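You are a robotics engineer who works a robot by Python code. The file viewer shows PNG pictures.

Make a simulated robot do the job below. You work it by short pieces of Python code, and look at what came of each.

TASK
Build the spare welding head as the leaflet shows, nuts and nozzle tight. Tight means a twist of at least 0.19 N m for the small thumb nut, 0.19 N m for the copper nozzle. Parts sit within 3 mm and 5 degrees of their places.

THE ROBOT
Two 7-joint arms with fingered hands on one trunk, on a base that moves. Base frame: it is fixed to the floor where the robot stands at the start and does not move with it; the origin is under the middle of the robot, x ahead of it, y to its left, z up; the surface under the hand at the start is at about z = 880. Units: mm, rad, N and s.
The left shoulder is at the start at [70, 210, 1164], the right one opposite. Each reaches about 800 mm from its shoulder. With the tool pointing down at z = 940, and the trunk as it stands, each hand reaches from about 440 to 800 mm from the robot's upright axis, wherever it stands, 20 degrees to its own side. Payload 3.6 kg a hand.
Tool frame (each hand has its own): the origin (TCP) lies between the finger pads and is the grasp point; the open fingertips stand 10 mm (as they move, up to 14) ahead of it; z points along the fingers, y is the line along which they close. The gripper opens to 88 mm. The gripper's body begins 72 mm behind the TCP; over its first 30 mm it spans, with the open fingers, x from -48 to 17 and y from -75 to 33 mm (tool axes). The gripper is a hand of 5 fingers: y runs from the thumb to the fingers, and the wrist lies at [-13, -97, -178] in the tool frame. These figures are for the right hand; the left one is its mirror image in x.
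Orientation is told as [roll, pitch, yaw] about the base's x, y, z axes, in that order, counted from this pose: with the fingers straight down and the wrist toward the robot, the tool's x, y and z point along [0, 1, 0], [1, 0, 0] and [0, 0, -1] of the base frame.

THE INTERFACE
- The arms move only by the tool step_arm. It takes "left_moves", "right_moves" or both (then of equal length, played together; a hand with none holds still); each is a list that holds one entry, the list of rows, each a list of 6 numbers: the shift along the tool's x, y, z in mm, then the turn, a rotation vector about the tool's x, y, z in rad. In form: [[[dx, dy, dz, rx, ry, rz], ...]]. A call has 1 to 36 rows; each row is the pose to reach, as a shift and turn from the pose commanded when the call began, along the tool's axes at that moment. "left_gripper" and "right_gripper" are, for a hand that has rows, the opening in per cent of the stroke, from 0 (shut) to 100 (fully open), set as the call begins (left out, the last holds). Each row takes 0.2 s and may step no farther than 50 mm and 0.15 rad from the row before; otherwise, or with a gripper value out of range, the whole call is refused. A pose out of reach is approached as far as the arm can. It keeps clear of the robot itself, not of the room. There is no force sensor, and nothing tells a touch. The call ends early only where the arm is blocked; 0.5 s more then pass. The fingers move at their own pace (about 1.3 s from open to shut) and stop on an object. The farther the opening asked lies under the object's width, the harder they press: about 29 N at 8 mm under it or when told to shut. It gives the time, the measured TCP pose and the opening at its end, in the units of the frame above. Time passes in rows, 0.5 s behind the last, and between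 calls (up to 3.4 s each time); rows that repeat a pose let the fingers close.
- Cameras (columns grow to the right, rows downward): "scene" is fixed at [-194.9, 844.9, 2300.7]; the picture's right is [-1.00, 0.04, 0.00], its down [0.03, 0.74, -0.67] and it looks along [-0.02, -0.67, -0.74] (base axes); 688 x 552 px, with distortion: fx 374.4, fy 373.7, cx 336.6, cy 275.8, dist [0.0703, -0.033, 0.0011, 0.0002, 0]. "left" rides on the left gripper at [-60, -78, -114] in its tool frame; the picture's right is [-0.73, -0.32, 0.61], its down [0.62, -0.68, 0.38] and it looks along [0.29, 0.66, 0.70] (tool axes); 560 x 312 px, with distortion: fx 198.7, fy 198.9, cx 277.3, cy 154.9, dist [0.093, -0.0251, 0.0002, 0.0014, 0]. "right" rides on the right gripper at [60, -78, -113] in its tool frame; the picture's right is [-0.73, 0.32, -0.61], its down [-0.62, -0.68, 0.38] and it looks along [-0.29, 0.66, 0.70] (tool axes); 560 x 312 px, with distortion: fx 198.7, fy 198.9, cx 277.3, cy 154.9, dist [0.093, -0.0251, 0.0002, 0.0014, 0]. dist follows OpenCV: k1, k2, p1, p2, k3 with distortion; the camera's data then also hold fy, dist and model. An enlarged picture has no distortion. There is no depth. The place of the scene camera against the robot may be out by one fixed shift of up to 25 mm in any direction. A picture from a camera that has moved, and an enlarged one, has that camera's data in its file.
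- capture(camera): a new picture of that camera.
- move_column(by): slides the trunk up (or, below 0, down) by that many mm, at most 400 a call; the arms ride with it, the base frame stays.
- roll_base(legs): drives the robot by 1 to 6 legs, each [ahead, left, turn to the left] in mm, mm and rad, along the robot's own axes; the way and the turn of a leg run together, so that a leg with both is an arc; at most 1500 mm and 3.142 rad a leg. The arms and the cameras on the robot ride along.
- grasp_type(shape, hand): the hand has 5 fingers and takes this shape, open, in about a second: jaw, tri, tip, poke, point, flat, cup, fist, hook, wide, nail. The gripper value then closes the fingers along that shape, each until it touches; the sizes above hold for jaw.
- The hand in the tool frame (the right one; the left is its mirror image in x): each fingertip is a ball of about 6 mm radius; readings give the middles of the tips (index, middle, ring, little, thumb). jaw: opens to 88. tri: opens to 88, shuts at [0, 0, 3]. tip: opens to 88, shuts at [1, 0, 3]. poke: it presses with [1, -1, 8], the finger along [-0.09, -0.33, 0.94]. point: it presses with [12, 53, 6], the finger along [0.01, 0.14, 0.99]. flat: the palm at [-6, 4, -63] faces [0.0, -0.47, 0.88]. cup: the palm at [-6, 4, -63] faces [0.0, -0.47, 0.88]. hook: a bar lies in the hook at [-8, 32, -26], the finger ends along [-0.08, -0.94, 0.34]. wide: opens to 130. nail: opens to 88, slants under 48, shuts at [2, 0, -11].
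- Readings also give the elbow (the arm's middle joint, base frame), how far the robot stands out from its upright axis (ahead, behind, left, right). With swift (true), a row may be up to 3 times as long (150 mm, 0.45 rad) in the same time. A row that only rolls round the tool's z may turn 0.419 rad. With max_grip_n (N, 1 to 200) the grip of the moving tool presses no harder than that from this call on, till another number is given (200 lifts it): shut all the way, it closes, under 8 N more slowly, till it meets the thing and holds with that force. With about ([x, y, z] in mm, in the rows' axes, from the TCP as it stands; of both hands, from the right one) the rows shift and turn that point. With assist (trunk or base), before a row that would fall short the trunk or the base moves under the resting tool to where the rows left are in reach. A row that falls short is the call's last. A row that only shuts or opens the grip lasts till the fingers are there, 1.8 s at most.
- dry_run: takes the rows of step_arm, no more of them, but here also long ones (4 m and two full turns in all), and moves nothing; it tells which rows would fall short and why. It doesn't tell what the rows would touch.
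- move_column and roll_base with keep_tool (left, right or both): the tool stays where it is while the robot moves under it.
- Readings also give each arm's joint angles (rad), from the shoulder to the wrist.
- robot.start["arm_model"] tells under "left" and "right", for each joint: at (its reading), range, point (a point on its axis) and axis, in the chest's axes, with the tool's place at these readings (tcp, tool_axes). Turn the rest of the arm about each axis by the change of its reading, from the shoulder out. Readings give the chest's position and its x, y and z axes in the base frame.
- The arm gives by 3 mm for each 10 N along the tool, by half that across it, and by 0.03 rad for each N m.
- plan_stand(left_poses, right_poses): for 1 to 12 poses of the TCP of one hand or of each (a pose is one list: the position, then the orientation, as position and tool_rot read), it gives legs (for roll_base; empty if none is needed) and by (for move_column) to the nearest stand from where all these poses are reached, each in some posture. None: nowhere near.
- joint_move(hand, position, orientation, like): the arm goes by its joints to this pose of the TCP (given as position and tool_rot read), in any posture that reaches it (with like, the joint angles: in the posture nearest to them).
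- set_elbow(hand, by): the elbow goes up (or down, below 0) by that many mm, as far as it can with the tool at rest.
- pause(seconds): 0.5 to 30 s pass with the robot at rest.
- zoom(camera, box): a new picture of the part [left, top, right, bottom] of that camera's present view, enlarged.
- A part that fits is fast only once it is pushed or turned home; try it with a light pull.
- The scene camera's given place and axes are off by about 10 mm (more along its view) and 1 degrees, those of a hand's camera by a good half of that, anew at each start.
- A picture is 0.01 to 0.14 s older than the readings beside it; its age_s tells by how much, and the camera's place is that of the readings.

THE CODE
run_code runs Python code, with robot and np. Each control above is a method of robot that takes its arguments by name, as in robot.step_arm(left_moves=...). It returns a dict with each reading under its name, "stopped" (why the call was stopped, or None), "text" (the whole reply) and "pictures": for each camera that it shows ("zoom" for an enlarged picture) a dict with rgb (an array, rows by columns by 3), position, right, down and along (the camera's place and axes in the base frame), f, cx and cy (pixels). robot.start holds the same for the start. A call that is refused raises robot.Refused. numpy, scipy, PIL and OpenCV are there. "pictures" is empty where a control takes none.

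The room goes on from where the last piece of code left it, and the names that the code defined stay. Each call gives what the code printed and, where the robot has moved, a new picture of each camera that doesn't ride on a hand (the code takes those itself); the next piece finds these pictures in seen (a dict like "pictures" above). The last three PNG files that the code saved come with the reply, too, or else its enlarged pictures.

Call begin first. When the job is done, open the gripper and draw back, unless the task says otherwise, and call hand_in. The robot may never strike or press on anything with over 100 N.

Request:
begin()

```text
The code runs in /workdir/runs/start0.
t: 0.0
left_position: [409.8, -9.0, 1227.6]
left_tool_rot: [-0.002, 0.001, 0.003]
left_opening: 87.6
left_shape: jaw
left_fingertips: [[-4.4, 49.1, 2.1], [9.2, 50.5, 3.4], [22.9, 50.0, 0.3], [35.5, 47.5, -15.4], [0.5, -49.8, 1.7]]
left_joint angles: [2.531, 0.356, -1.761, 1.885, 1.829, -1.41, 1.482]
left_elbow: [243.4, 289.6, 1402.5]
right_position: [386.2, -418.6, 1275.9]
right_tool_rot: [0.0, 0.002, -0.001]
right_opening: 87.7
right_shape: jaw
right_fingertips: [[5.2, 50.1, 1.9], [-9.0, 50.2, 2.1], [-22.5, 49.6, -0.4], [-36.3, 48.2, -16.5], [0.3, -48.9, 1.4]]
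right_joint angles: [0.403, 2.051, 0.192, 1.77, 2.016, -1.412, 0.267]
right_elbow: [38.5, -477.8, 1313.8]
trunk travel left (down, up): [-700.0, 240.0]
robot x, y, heading: [1.4, 1.3, 0.004]
stands out: [475.0, 267.0, 348.0, 553.0]
chest position: [2.5, -1.7, 1165.0]
chest axes: [[1.0, 0.0, -0.0016], [0.0, 1.0, 0.0014], [0.0016, -0.0014, 1.0]]
at 0 s; pictures: scene
```

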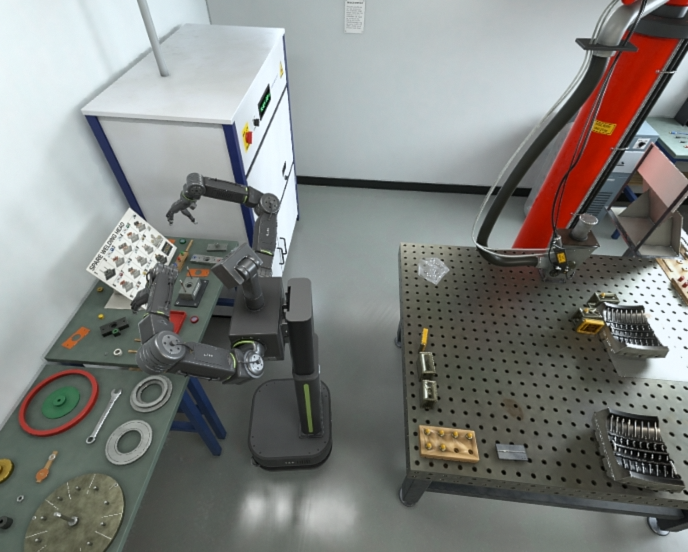

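```python
from PIL import Image
import json
def save(p,name,scale=1):
    im=Image.fromarray(np.asarray(p['rgb']).astype(np.uint8))
    if scale!=1: im=im.resize((int(im.width*scale),int(im.height*scale)),Image.LANCZOS)
    im.save(name)
print(robot.start.keys())
print(robot.start['arm_model'])
r=robot.zoom(camera='scene',box=[70,195,190,315]); save(r['pictures']['zoom'],'a.png'); print(r['text'])
r=robot.capture(camera='left'); save(r['pictures']['left'],'b.png',2); print({k:v for k,v in r['pictures']['left'].items() if k!='rgb'})
r=robot.capture(camera='right'); save(r['pictures']['right'],'c.png',2)
```

```text
dict_keys(['stopped', 'text', 't', 'left_position', 'left_tool_rot', 'left_opening', 'left_shape', 'left_fingertips', 'left_joint angles', 'left_elbow', 'right_position', 'right_tool_rot', 'right_opening', 'right_shape', 'right_fingertips', 'right_joint angles', 'right_elbow', 'trunk travel left (down, up)', 'robot x, y, heading', 'stands out', 'chest position', 'chest axes', 'pictures', 'arm_model'])
{'left': {'at': [2.5302, 0.35552, -1.76051, 1.88443, 1.82858, -1.4104, 1.48144], 'range': [[-1.15192, 2.96706], [-0.40143, 2.56563], [-2.56563, 2.56563], [0.03491, 2.51327], [-2.86234, 2.86234], [-1.41372, 1.41372], [-3.00197, 3.00197]], 'point': [[68.1, 144.0, 0.1], [68.1, 211.9, 0.0], [117.5, 244.0, 70.7], [243.0, 292.2, 240.6], [276.6, 202.0, 256.8], [309.8, 7.3, 242.5], [343.0, 7.2, 198.7]], 'axis': [[0.0, -1.0, 0.0014], [-0.8198, 0.0008, 0.5726], [-0.5368, -0.3492, -0.7681], [0.7675, 0.1759, -0.6164], [-0.1676, 0.9832, 0.0718], [-0.7939, -0.0914, -0.6012], [-0.6038, 0.0012, 0.7971]], 'slides': [False, False, False, False, False, False, False], 'tcp': [407.1, -5.6, 65.0], 'tool_axes': [[-0.0011, 1.0, -0.0023], [1.0, 0.0011, 0.0025], [0.0025, -0.0023, -1.0]]},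 'right': {'at': [0.40387, 2.05076, 0.19181, 1.76959, 2.01586, -1.41145, 0.26721], 'range': [[-1.15192, 2.96706], [-0.40143, 2.56563], [-2.56563, 2.56563], [0.03491, 2.51327], [-2.86234, 2.86234], [-1.41372, 1.41372], [-3.00197, 3.00197]], 'point': [[68.1, -140.8, 0.4], [68.1, -208.7, 0.5], [51.3, -290.3, 39.7], [36.5, -478.1, 146.9], [115.8, -478.4, 203.8], [285.1, -426.5, 292.5], [318.3, -426.6, 248.7]], 'axis': [[0.0, -1.0, 0.0014], [-0.9189, -0.0005, -0.3945], [-0.1822, -0.8865, 0.4254], [-0.5187, 0.4542, 0.7243], [0.8549, 0.262, 0.4478], [0.211, -0.9641, 0.1613], [0.6037, -0.0013, -0.7972]], 'slides': [False, False, False, False, False, False, False], 'tcp': [382.4, -414.2, 114.9], 'tool_axes': [[-0.0005, 1.0, -0.002], [1.0, 0.0005, 0.0024], [0.0024, -0.002, -1.0]]}}
4.61 times; it has an f, cx and cy of its own
{'position': array([ 332. ,  -69.5, 1340.5]), 'right': array([-0.3235, -0.7259, -0.6071]), 'down': array([-0.6821,  0.6235, -0.382 ]), 'along': array([ 0.6558,  0.2905, -0.6967]), 'f': 198.7, 'cx': 277.3, 'cy': 154.9, 'fy': 198.9, 'dist': array([ 0.093 , -0.0251,  0.0002,  0.0014,  0.    ]), 'model': 'radial', 'age_s': 0.035}
at 0 s; pictures: a.png, b.png, c.png
```

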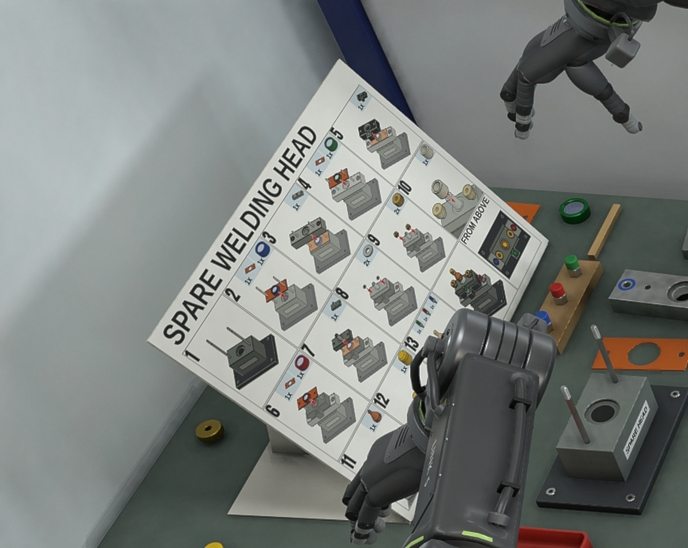

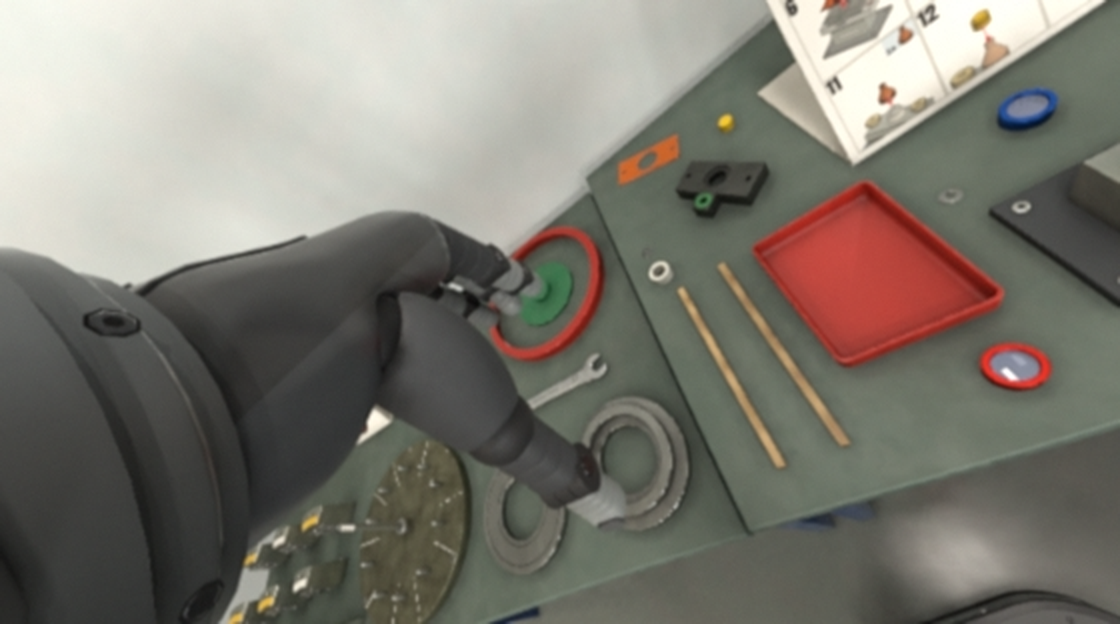

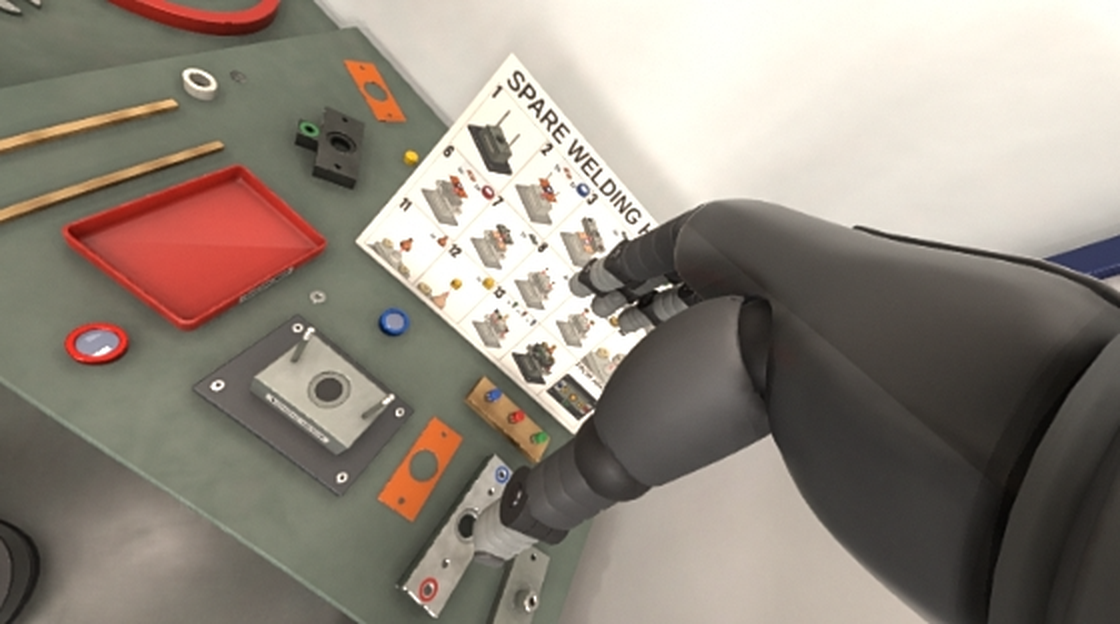

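```python
import cv2, time
from scipy.spatial.transform import Rotation as Rot
R0=np.array([[0,1,0],[1,0,0],[0,0,-1.]])
def rpy2R(rpy): return Rot.from_euler('xyz',rpy).as_matrix()@R0
def R2rpy(R): return Rot.from_matrix(R@R0.T).as_euler('xyz')
def proj(p,P):
    P=np.atleast_2d(np.asarray(P,float))-p['position']
    x=P@p['right'];y=P@p['down'];z=P@p['along']
    x=x/z;y=y/z
    if 'dist' in p and p['dist'] is not None:
        k1,k2,p1,p2,k3=p['dist']; r2=x*x+y*y; k=1+k1*r2+k2*r2*r2+k3*r2**3
        x,y=x*k+2*p1*x*y+p2*(r2+2*x*x), y*k+p1*(r2+2*y*y)+2*p2*x*y
    return np.stack([p['cx']+p['f']*x,p['cy']+p.get('fy',p['f'])*y],1)
def ray(p,uv):
    uv=np.atleast_2d(np.asarray(uv,float))
    K=np.array([[p['f'],0,p['cx']],[0,p.get('fy',p['f']),p['cy']],[0,0,1]])
    d=np.array(p['dist']) if 'dist' in p and p['dist'] is not None else np.zeros(5)
    n=cv2.undistortPoints(uv.reshape(-1,1,2),K,d).reshape(-1,2)
    D=n[:,:1]*p['right']+n[:,1:]*p['down']+p['along']
    return D/np.linalg.norm(D,axis=1,keepdims=True)
def hit(p,uv,z):
    D=ray(p,uv); t=(z-p['position'][2])/D[:,2]
    return p['position']+D*t[:,None]
def tri(obs):
    A=np.zeros((3,3));b=np.zeros(3);L=[]
    for p,uv in obs:
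        d=ray(p,uv)[0];M=np.eye(3)-np.outer(d,d);A+=M;b+=M@p['position'];L.append((M,p['position']))
    X=np.linalg.solve(A,b)
    return X,[round(float(np.linalg.norm(M@(X-o))),2) for M,o in L]
def zoom(cam,box):
    return robot.zoom(camera=cam,box=[float(b) for b in box])['pictures']['zoom']
def cap(cam): return robot.capture(camera=cam)['pictures'][cam]
np.set_printoptions(precision=2,suppress=True,linewidth=160)
z=zoom('right',[170,20,340,220]); save(z,'a.png',1.5); print({k:v for k,v in z.items() if k!='rgb'},z['rgb'].shape)
z=zoom('scene',[40,220,250,380]); save(z,'b.png',1.5)
z=zoom('right',[90,140,310,312]); save(z,'c.png',1.5)
```

```text
{'position': array([ 310.2, -358.2, 1389. ]), 'right': array([ 0.32, -0.73,  0.61]), 'down': array([-0.68, -0.62, -0.38]), 'along': array([ 0.66, -0.29, -0.7 ]), 'f': 318.6, 'cx': 314.3, 'cy': 208.5, 'age_s': 0.023} (312, 560, 3)
at 0 s; pictures: a.png, b.png, c.png
```

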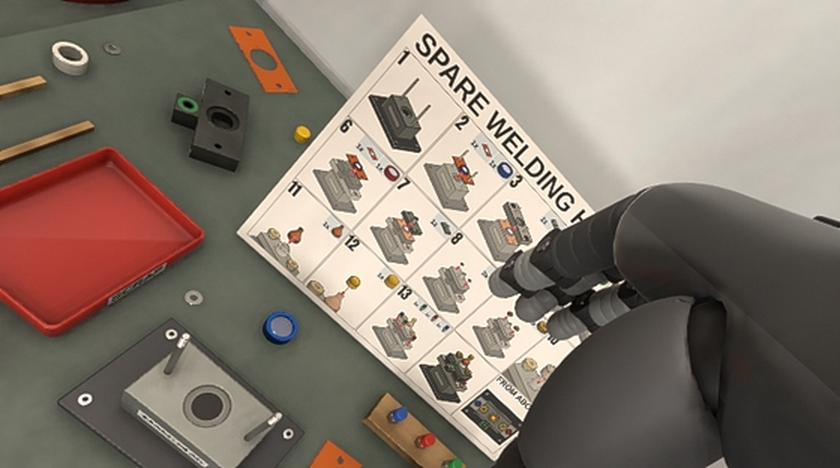

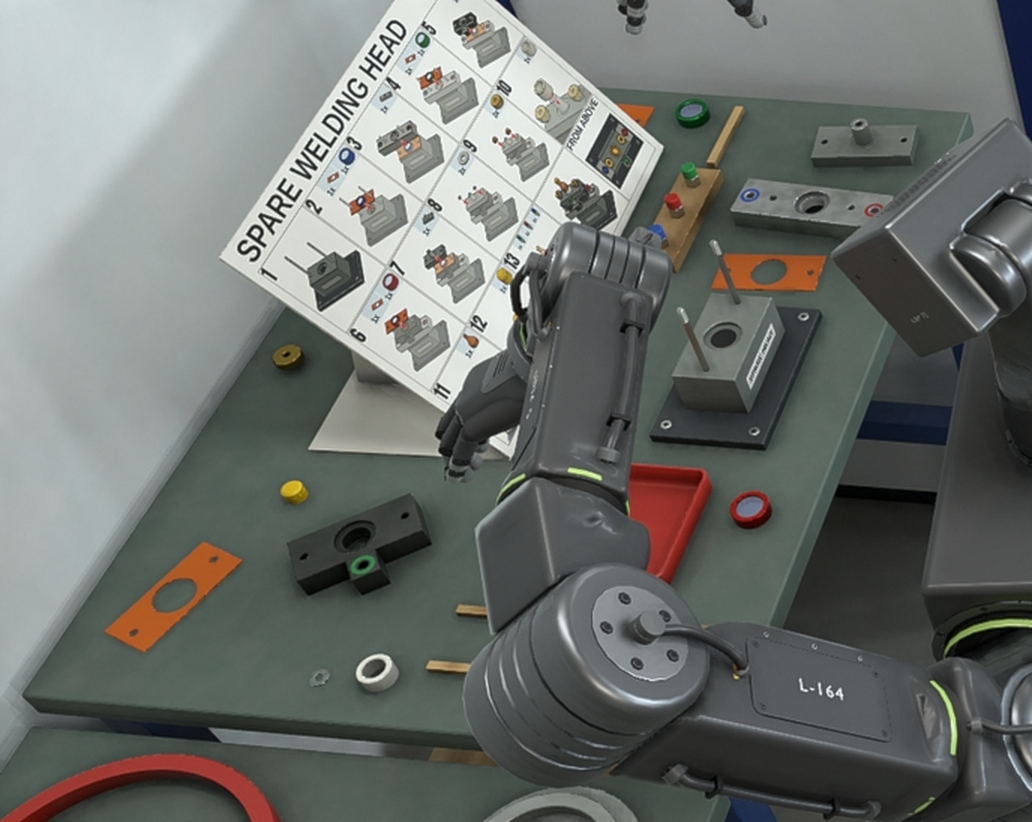

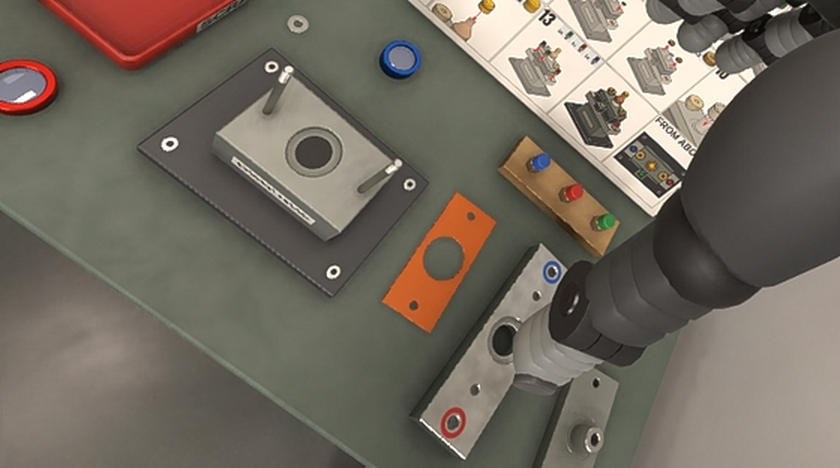

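```python
np.set_printoptions(precision=3,suppress=True,linewidth=160)
P={}
P['s0']=zoom('scene',[40,190,250,380]); save(P['s0'],'a.png',1.5)
P['r0']=cap('right'); P['l0']=cap('left')
S=dict(robot.start)
def upd(r):
    for k,v in r.items():
        if k not in('pictures',): S[k]=v
    return r
def meas(h): return np.array(S[h+'_position'],float), rpy2R(S[h+'_tool_rot'])
print(P['s0']['f'],P['s0']['cx'],P['s0']['cy'],P['s0']['position'],P['s0']['rgb'].shape)
# rough locations from the right camera
for n,uv in dict(leafBL=(357/2,243/2),leafBR=(575/2,432/2),plate1=(193/2,386/2),plate2=(298/2,314/2),plate3=(413/2,410/2),plate4=(340/2,494/2),red=(97/2,343/2),blue=(394/2,322/2),black=(340/2,145/2),gask=(375/2,90/2),white=(200/2,83/2)).items():
    print(n,hit(P['r0'],uv,885))
for n,uv in dict(leafBL=(853/2,163/2),plate2=(990/2,212/2),red=(1016/2,366/2),blue=(1027/2,108/2),black=(718/2,177/2),gask=(648/2,160/2),white=(659/2,271/2)).items():
    print(n,hit(P['l0'],uv,885))
print(tri([(P['r0'],(357/2,243/2)),(P['l0'],(853/2,163/2))]))
print(tri([(P['r0'],(298/2,314/2)),(P['l0'],(990/2,212/2))]))
print(tri([(P['r0'],(375/2,90/2)),(P['l0'],(648/2,160/2))]))
```

```text
1086.1 886.2 247.7 [-194.9  844.9 2300.7] (548, 688, 3)
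leafBL [[ 641.26  -268.137  885.   ]]
leafBR [[ 610.306 -691.344  885.   ]]
plate1 [[ 408.99  -271.065  885.   ]]
plate2 [[ 518.283 -284.378  885.   ]]
plate3 [[ 497.719 -453.598  885.   ]]
plate4 [[ 388.281 -439.348  885.   ]]
red [[ 403.193 -196.707  885.   ]]
blue [[ 578.804 -368.464  885.   ]]
black [[ 755.093 -159.432  885.   ]]
gask [[ 894.029 -119.207  885.   ]]
white [[687.205 -29.541 885.   ]]
leafBL [[ 635.959 -273.836  885.   ]]
plate2 [[ 511.075 -289.03   885.   ]]
red [[ 403.097 -202.538  885.   ]]
blue [[ 571.252 -376.114  885.   ]]
black [[ 749.939 -183.41   885.   ]]
gask [[ 878.081 -140.141  885.   ]]
white [[687.04  -46.676 885.   ]]
(array([ 632.313, -270.091,  894.52 ]), [2.25, 2.25])
(array([ 511.296, -285.689,  893.363]), [3.27, 3.27])
(array([ 850.336, -135.859,  915.378]), [5.56, 5.56])
at 0 s; pictures: a.png
```

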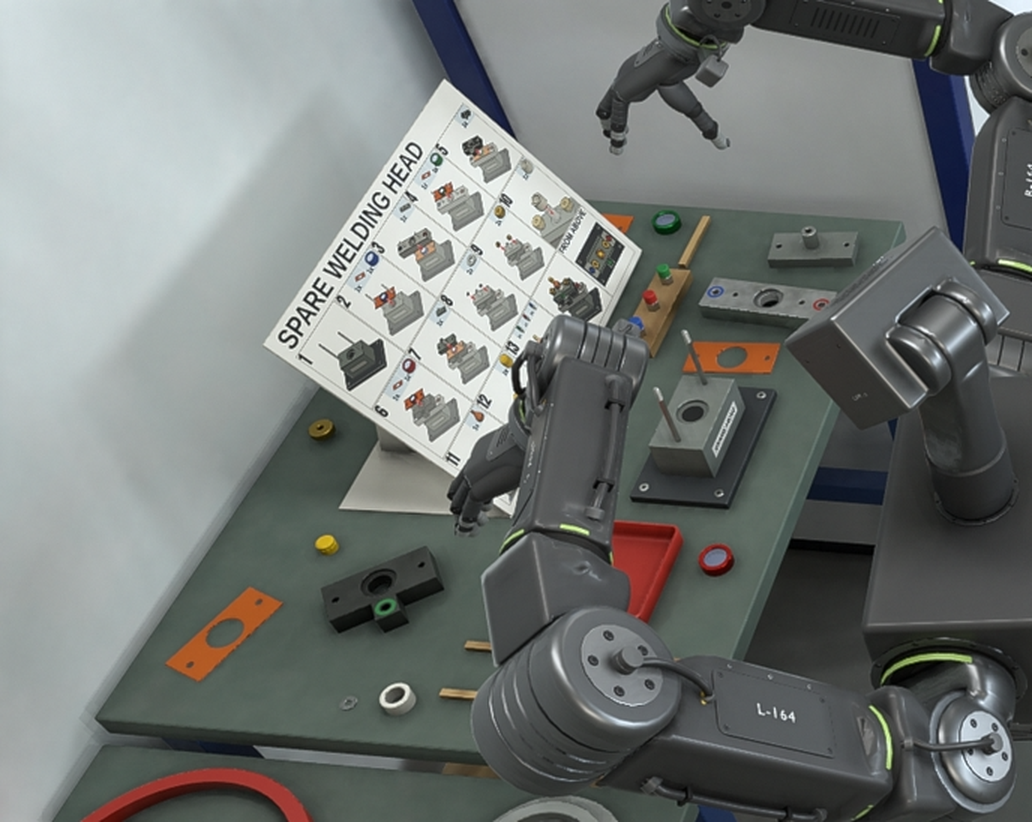

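```python
CMD={}
def sync(h=None):
    for k in ([h] if h else ['left','right']): CMD[k]=meas(k)
sync()
def rows_to(h,wps,step=35,astep=0.12,start=None):
    p0,Rs=CMD[h] if start is None else start; out=[]; p,R=p0,Rs
    for wp in wps:
        q,Q=wp[0],wp[1]; st=wp[2] if len(wp)>2 else step
        q=np.asarray(q,float); Q=R if Q is None else Q
        rv=Rot.from_matrix(R.T@Q).as_rotvec()
        n=max(1,int(np.ceil(max(np.linalg.norm(q-p)/st,np.linalg.norm(rv)/astep)-1e-6)))
        for i in range(1,n+1):
            out.append((p+(q-p)*i/n, R@Rot.from_rotvec(rv*i/n).as_matrix()))
        p,R=q,Q
    return out
def rel(h,poses):
    p0,Rs=CMD[h]
    return [[float(v) for v in np.r_[Rs.T@(p-p0),Rot.from_matrix(Rs.T@R).as_rotvec()]] for p,R in poses]
def play(h,poses,grip=None,quiet=False,**kw):
    r=None
    for i in range(0,len(poses),36):
        ch=poses[i:i+36]; a={h+'_moves':[rel(h,ch)]}
        if grip is not None and i==0: a[h+'_gripper']=float(grip)
        r=upd(robot.step_arm(**a,**kw))
        if r['stopped']:
            print('STOPPED',r['stopped']); sync(h); return r
        CMD[h]=ch[-1]
    if not quiet: show(h)
    return r
def show(h):
    p,R=meas(h); c,C=CMD[h]
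    print(h,'t',S['t'],'pos',p,'rpy',np.array(S[h+'_tool_rot']),'open',S[h+'_opening'],'err',np.round(p-c,1),np.round(Rot.from_matrix(R@C.T).as_rotvec(),3))
def move(h,p,R=None,grip=None,step=35,astep=0.12,**kw):
    return play(h,rows_to(h,[(p,R)],step,astep),grip,**kw)
def dry(h,wps):
    ps=rows_to(h,wps,step=100,astep=0.3)
    r=robot.dry_run(**{h+'_moves':[rel(h,ps)]}); return r['text']
CAMP={'right':np.array([60,-78,-113.]),'left':np.array([-60,-78,-114.])}
print(dry('right',[([470,-640,1200],rpy2R([0,-0.25,0.3]))]))
```

```text
every row is in reach
right fingertips at the last pose, as now bent (base frame): [[514.0, -619.0, 1212.0], [519.0, -632.0, 1211.0], [523.0, -645.0, 1214.0], [521.0, -659.0, 1229.0], [424.0, -652.0, 1188.0]]
at 0 s; pictures: scene
```

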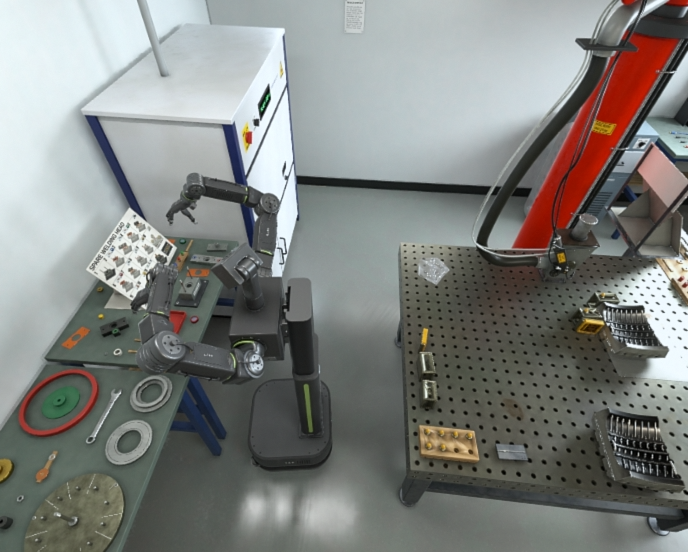

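```python
P['s1']=seen['scene']; s=P['s1']
for n,uv,z in [('cab floor corner far',(297,218),0),('cab floor near',(283,276),0),('tableFR',(238,241),880),('tableNL',(45,358),880),('tableFrontL',(190,376),880),('table2',(405,475),880),('table2b',(400,243),880)]:
    print(n,hit(s,uv,z))
for z in (1400,1500,1600,1700):
    print(z,hit(s,[(81,111),(233,121),(284,28),(183,25)],z).round(0).tolist())
save(zoom('scene',[70,10,330,300]),'a.png',1.5)
```

```text
cab floor corner far [[   80.227 -1997.269     0.   ]]
cab floor near [[  170.863 -1247.771     0.   ]]
tableFR [[ 295.185 -720.053  880.   ]]
tableNL [[987.398 -23.374 880.   ]]
tableFrontL [[374.398  89.404 880.   ]]
table2 [[-441.371  485.713  880.   ]]
table2b [[-602.832 -670.856  880.   ]]
1400 [[1046.0, -1163.0, 1400.0], [261.0, -1049.0, 1400.0], [83.0, -2549.0, 1400.0], [861.0, -2623.0, 1400.0]]
1500 [[908.0, -940.0, 1500.0], [210.0, -838.0, 1500.0], [52.0, -2172.0, 1500.0], [743.0, -2238.0, 1500.0]]
1600 [[771.0, -717.0, 1600.0], [160.0, -628.0, 1600.0], [21.0, -1795.0, 1600.0], [626.0, -1853.0, 1600.0]]
1700 [[633.0, -495.0, 1700.0], [109.0, -418.0, 1700.0], [-10.0, -1418.0, 1700.0], [509.0, -1468.0, 1700.0]]
at 0 s; pictures: a.png
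```

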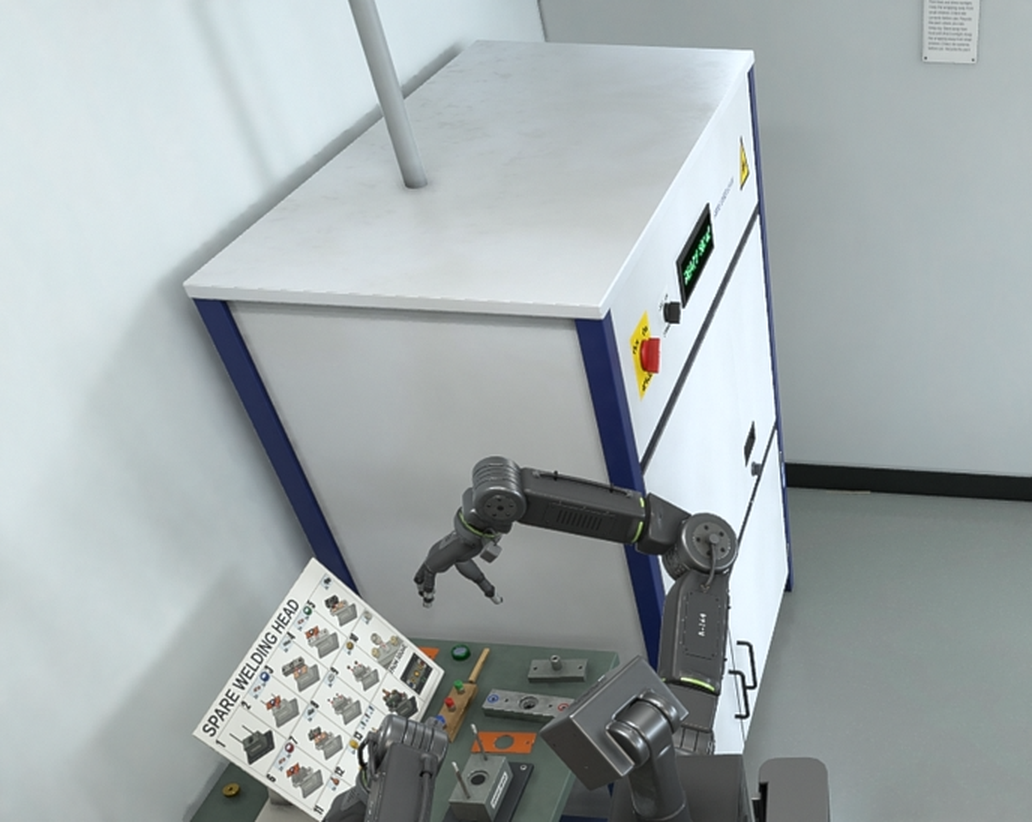

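```python
move('right',[470,-630,1220],rpy2R([0,-0.1,0.0]))
print(S['right_elbow'],S['right_joint angles'],S['chest position'])
P['r1']=cap('right'); save(P['r1'],'a.png',2)
```

```text
right t 2.9 pos [ 468.4 -629.8 1221.7] rpy [-0.005 -0.1    0.005] open 87.9 err [-1.6  0.2  1.7] [-0.005 -0.     0.005]
[121.8, -481.5, 1296.2] [-0.176, 2.021, 0.241, 0.925, 2.264, -1.204, -0.52] [2.8, -2.1, 1165.2]
at 3 s; pictures: scene, a.png
```

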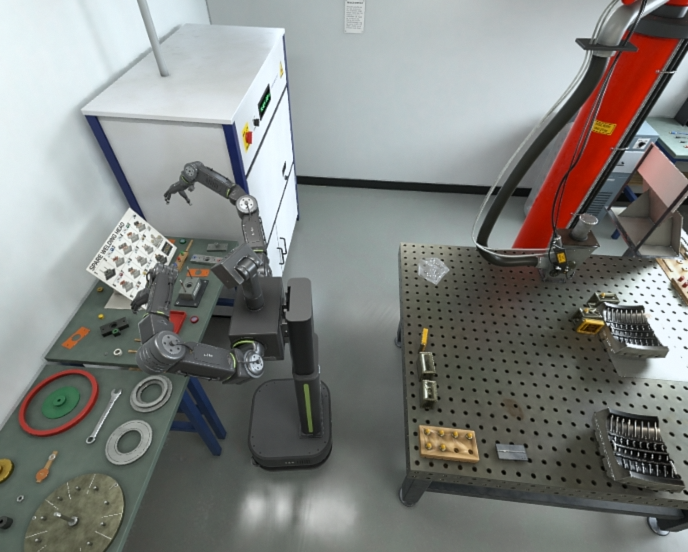

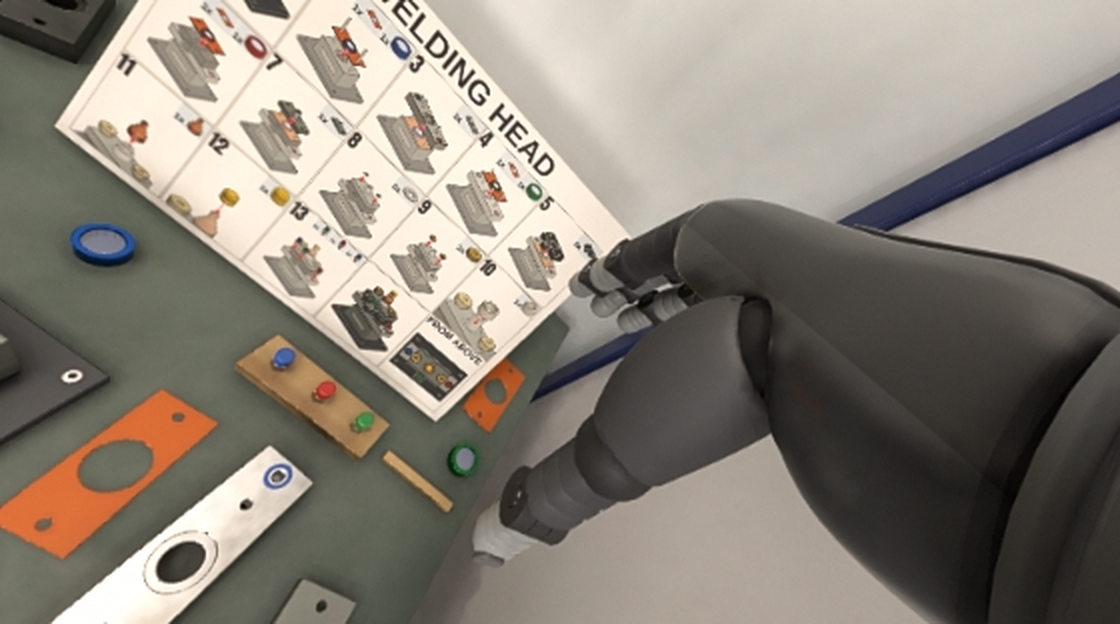

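```python
BL,e1=tri([(P['r0'],(357/2,243/2)),(P['r1'],(55/2,125/2))])
BR,e2=tri([(P['r0'],(575/2,432/2)),(P['r1'],(435/2,421/2))])
TL,e3=tri([(P['r0'],(513/2,53/2)),(P['s0'],(263/1.5,347/1.5))])
TR,e4=tri([(P['r1'],(630/2,238/2)),(P['s0'],(445/1.5,80/1.5))])
print(BL,BR,TL,TR,e1,e2,e3,e4)
def warp(p,O,U,V,w,h,res):
    # pixel (i,j) -> O+U*i*res+V*j*res
    ii,jj=np.meshgrid(np.arange(int(w/res)),np.arange(int(h/res)))
    X=np.asarray(O,float)+ii.reshape(-1,1)*res*np.asarray(U,float)+jj.reshape(-1,1)*res*np.asarray(V,float)
    uv=proj(p,X).astype(np.float32)
    return cv2.remap(np.asarray(p['rgb']).astype(np.uint8),uv[:,0].reshape(ii.shape),uv[:,1].reshape(ii.shape),cv2.INTER_CUBIC)
def zoom_at(cam,pts,ref=None,minw=None):
    ref=ref or cap(cam)
    H,W=ref['rgb'].shape[:2]
    uv=proj(ref,pts); lo=uv.min(0);hi=uv.max(0);c=(lo+hi)/2
    w=max(hi[0]-lo[0],(hi[1]-lo[1])*W/H,minw or W/6)*1.02;h=w*H/W
    w=min(w,W);h=min(h,H)
    c[0]=np.clip(c[0],w/2,W-w/2);c[1]=np.clip(c[1],h/2,H-h/2)
    return zoom(cam,[c[0]-w/2,c[1]-h/2,c[0]+w/2,c[1]+h/2])
LU=(BR-BL);LW=np.linalg.norm(LU);LU/=LW
LV=(BL-TL);LV-=LU*(LV@LU);LH=np.linalg.norm(LV);LV/=LH
LO=BL-LV*LH
print(LW,LH,LU,LV)
def panel(cam,u0,v0,w,h,res=0.2,ref=None):
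    O=LO+LU*u0+LV*v0
    z=zoom_at(cam,[O,O+LU*w,O+LV*h,O+LU*w+LV*h],ref)
    return warp(z,O,LU,LV,w,h,res)
Image.fromarray(warp(P['r1'],LO-10*LU-10*LV,LU,LV,LW+20,LH+20,0.4)).save('a.png')
```

```text
[ 630.918 -270.823  898.692] [ 597.703 -681.93   898.952] [ 803.247 -275.034 1142.395] [ 770.351 -705.356 1134.579] [1.13, 1.13] [3.8, 3.8] [2.49, 2.49] [4.28, 4.28]
412.4468562345711 298.3533587434214 [-0.081 -0.997  0.001] [-0.575  0.046 -0.817]
at 3 s; pictures: a.png
```

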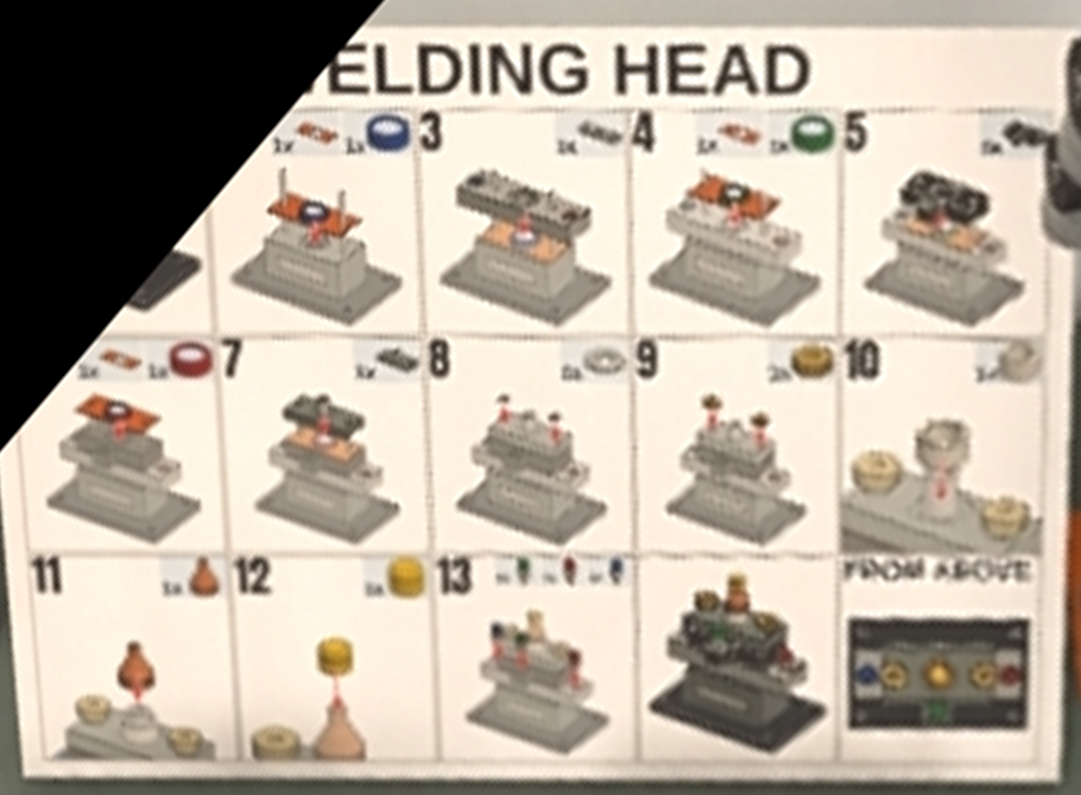

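```python
ref=P['r1']
def pan(i,j,res=0.18,cam='right',ref=None): return panel(cam,-5+83*j,28+87*i,92,96,res,ref)
Image.fromarray(np.hstack([pan(0,j,ref=ref) for j in (1,2,3)])).save('a.png')
Image.fromarray(np.hstack([pan(0,4,ref=ref),pan(1,0,ref=ref),pan(1,1,ref=ref)])).save('b.png')
Image.fromarray(np.hstack([pan(1,j,ref=ref) for j in (2,3,4)])).save('c.png')
```

```text
at 3 s; pictures: a.png, b.png, c.png
```

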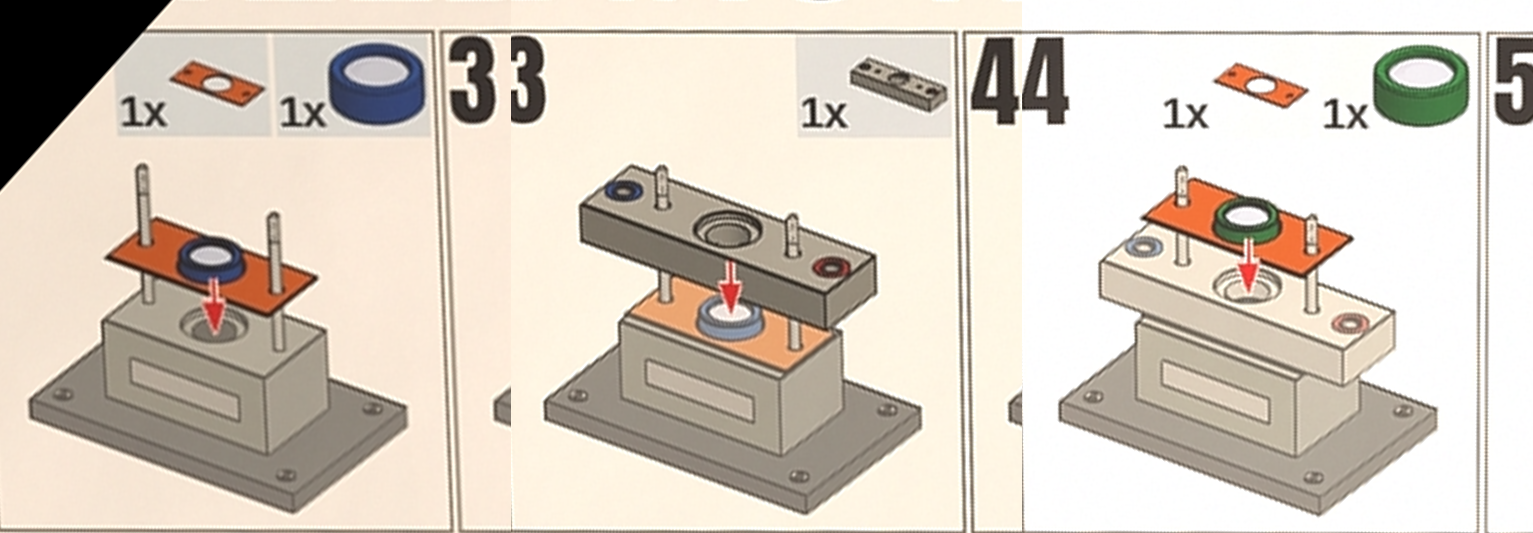

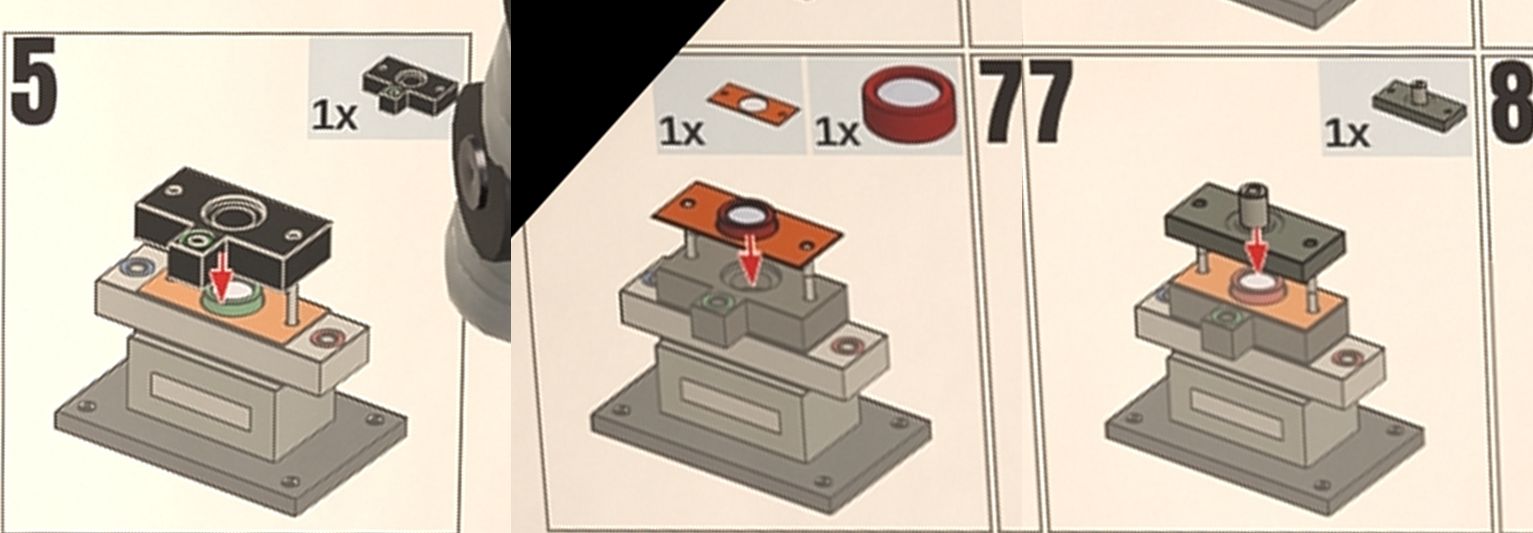

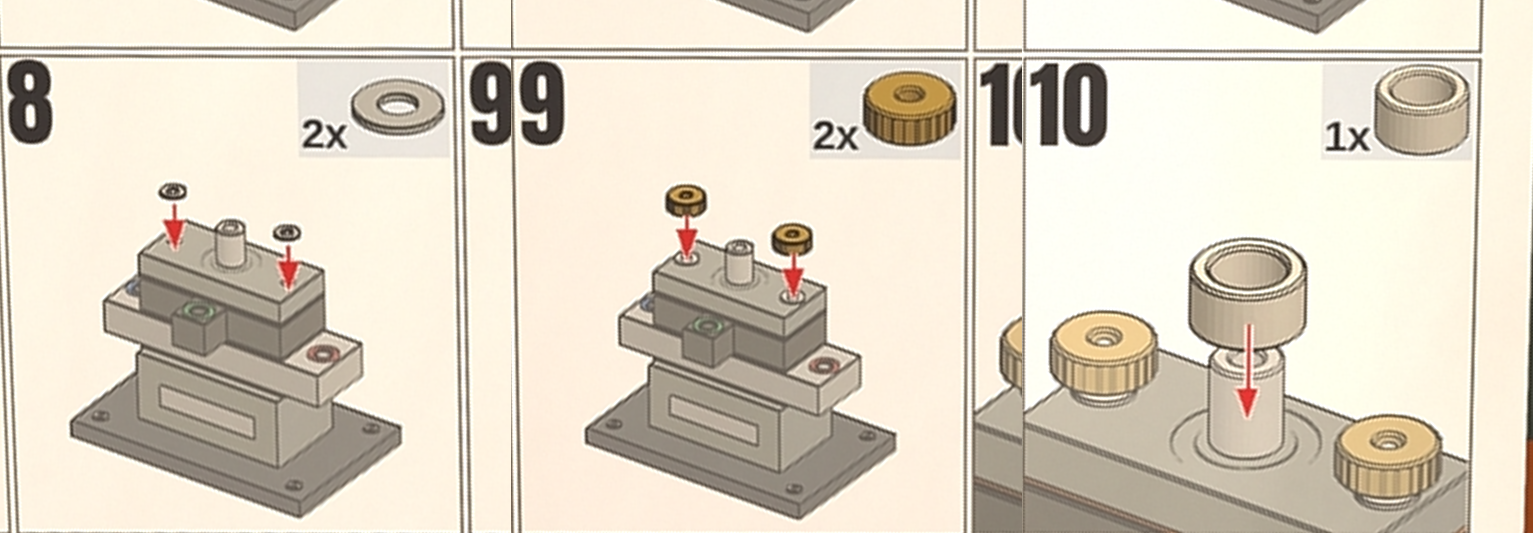

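```python
Image.fromarray(np.hstack([pan(2,j,ref=ref) for j in (0,1,2)])).save('a.png')
Image.fromarray(np.hstack([pan(2,j,0.12,ref=ref) for j in (3,4)])).save('b.png')
```

```text
at 3 s; pictures: a.png, b.png
```

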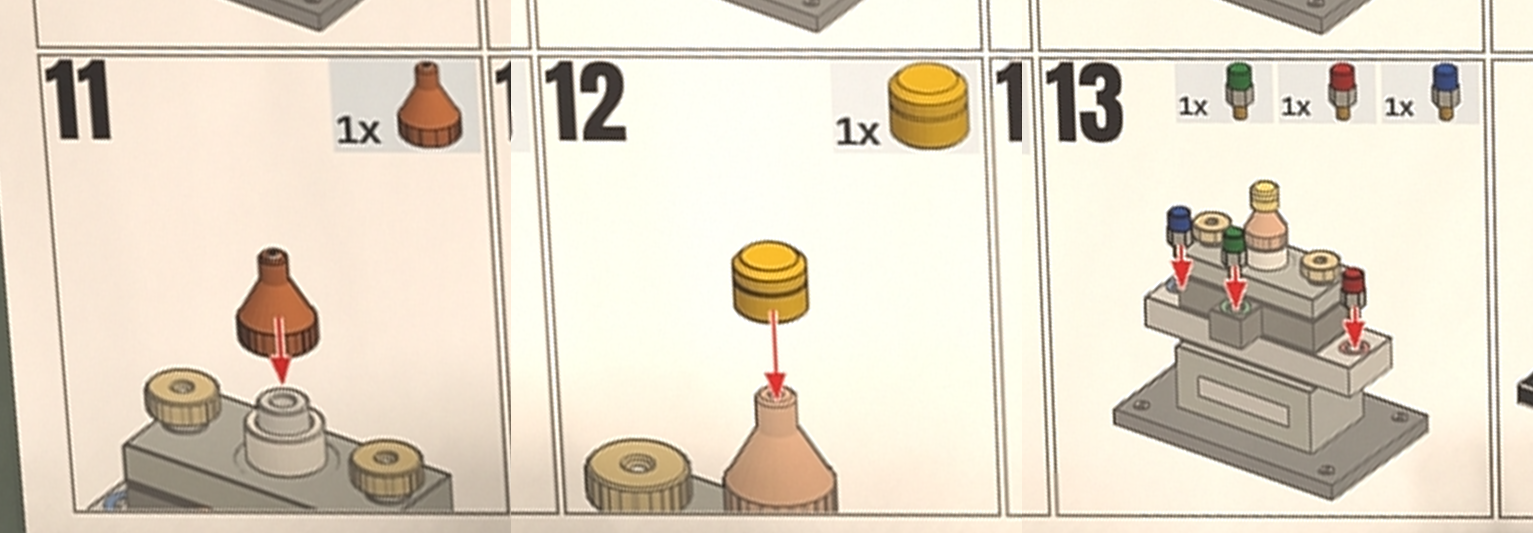

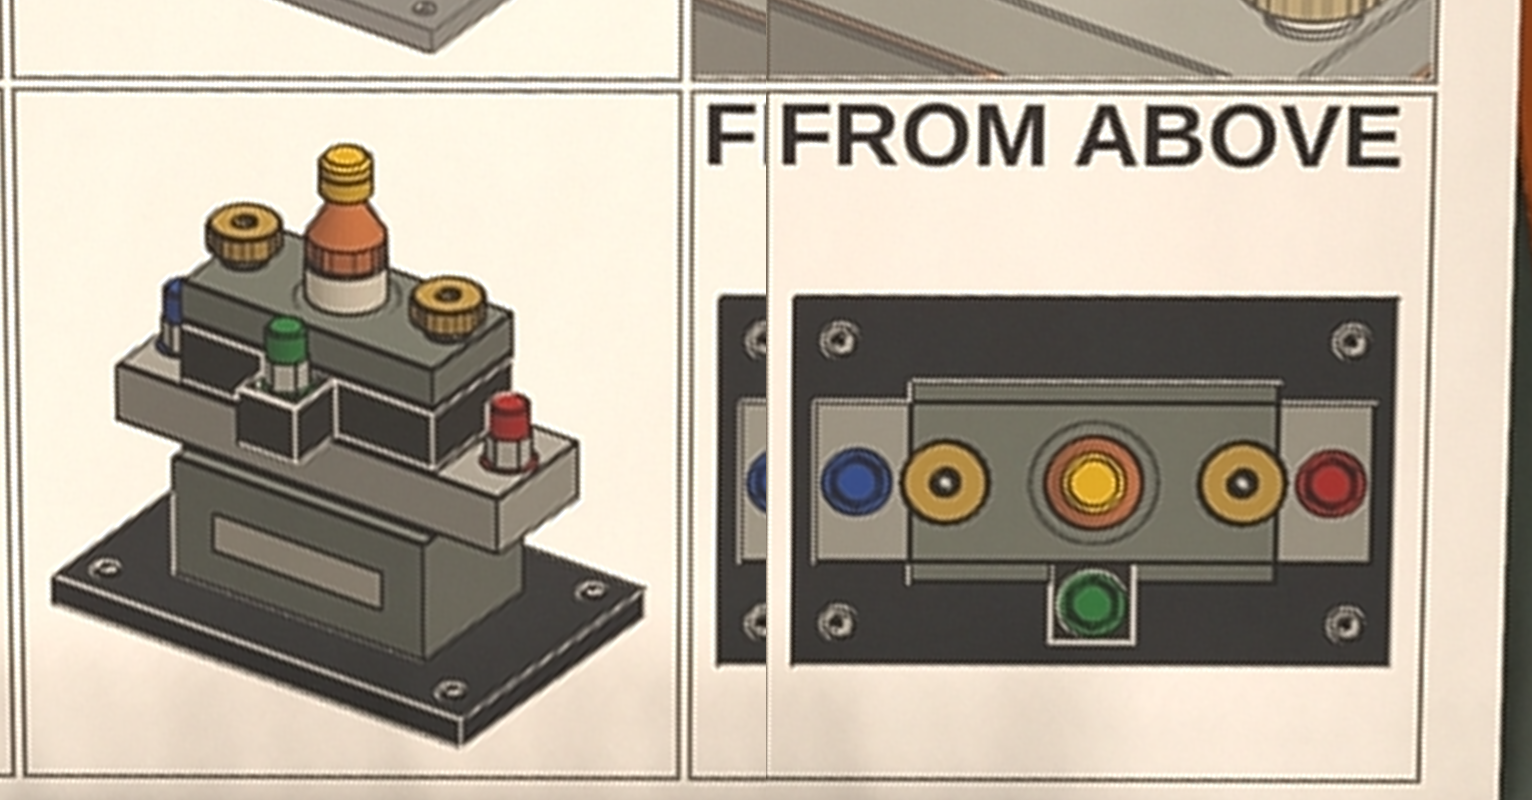

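```python
from PIL import ImageDraw
def orthoimg(p,x,y,w,h,z,res=0.25,grid=20):
    # up=+x, right=-y ; w along y, h along x
    im=warp(p,[x+h/2,y+w/2,z],[0,-1,0],[-1,0,0],w,h,res)
    im=Image.fromarray(im)
    if grid:
        d=ImageDraw.Draw(im)
        for yy in np.arange(np.ceil((y-w/2)/grid)*grid,y+w/2,grid):
            u=(y+w/2-yy)/res; d.line([(u,0),(u,8)],fill=(255,255,0)); d.text((u+2,8),'%d'%yy,fill=(255,255,0))
        for xx in np.arange(np.ceil((x-h/2)/grid)*grid,x+h/2,grid):
            v=(x+h/2-xx)/res; d.line([(0,v),(8,v)],fill=(255,255,0)); d.text((10,v-5),'%d'%xx,fill=(255,255,0))
    return im
def ortho(cam,x,y,w,h,z,res=0.25,grid=20,ref=None):
    p=zoom_at(cam,[[x+a*h/2,y+b*w/2,z] for a in(-1,1) for b in(-1,1)],ref)
    return orthoimg(p,x,y,w,h,z,res,grid),p
move('left',[420,120,1300],rpy2R([0,0,-0.5]))
print(S['left_elbow'],S['left_joint angles'])
P['l1']=cap('left'); save(P['l1'],'a.png',2)
P['s2']=zoom('scene',[40,225,250,380]); save(P['s2'],'b.png',1.5)
```

```text
left t 5.4 pos [ 417.4  121.4 1300.6] rpy [-0.001  0.    -0.504] open 87.6 err [-2.6  1.4  0.6] [-0.001  0.    -0.004]
[189.9, 406.3, 1366.8] [2.637, 0.791, -1.829, 1.815, 2.082, -1.337, 0.55]
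at 5 s; pictures: scene, a.png, b.png
```

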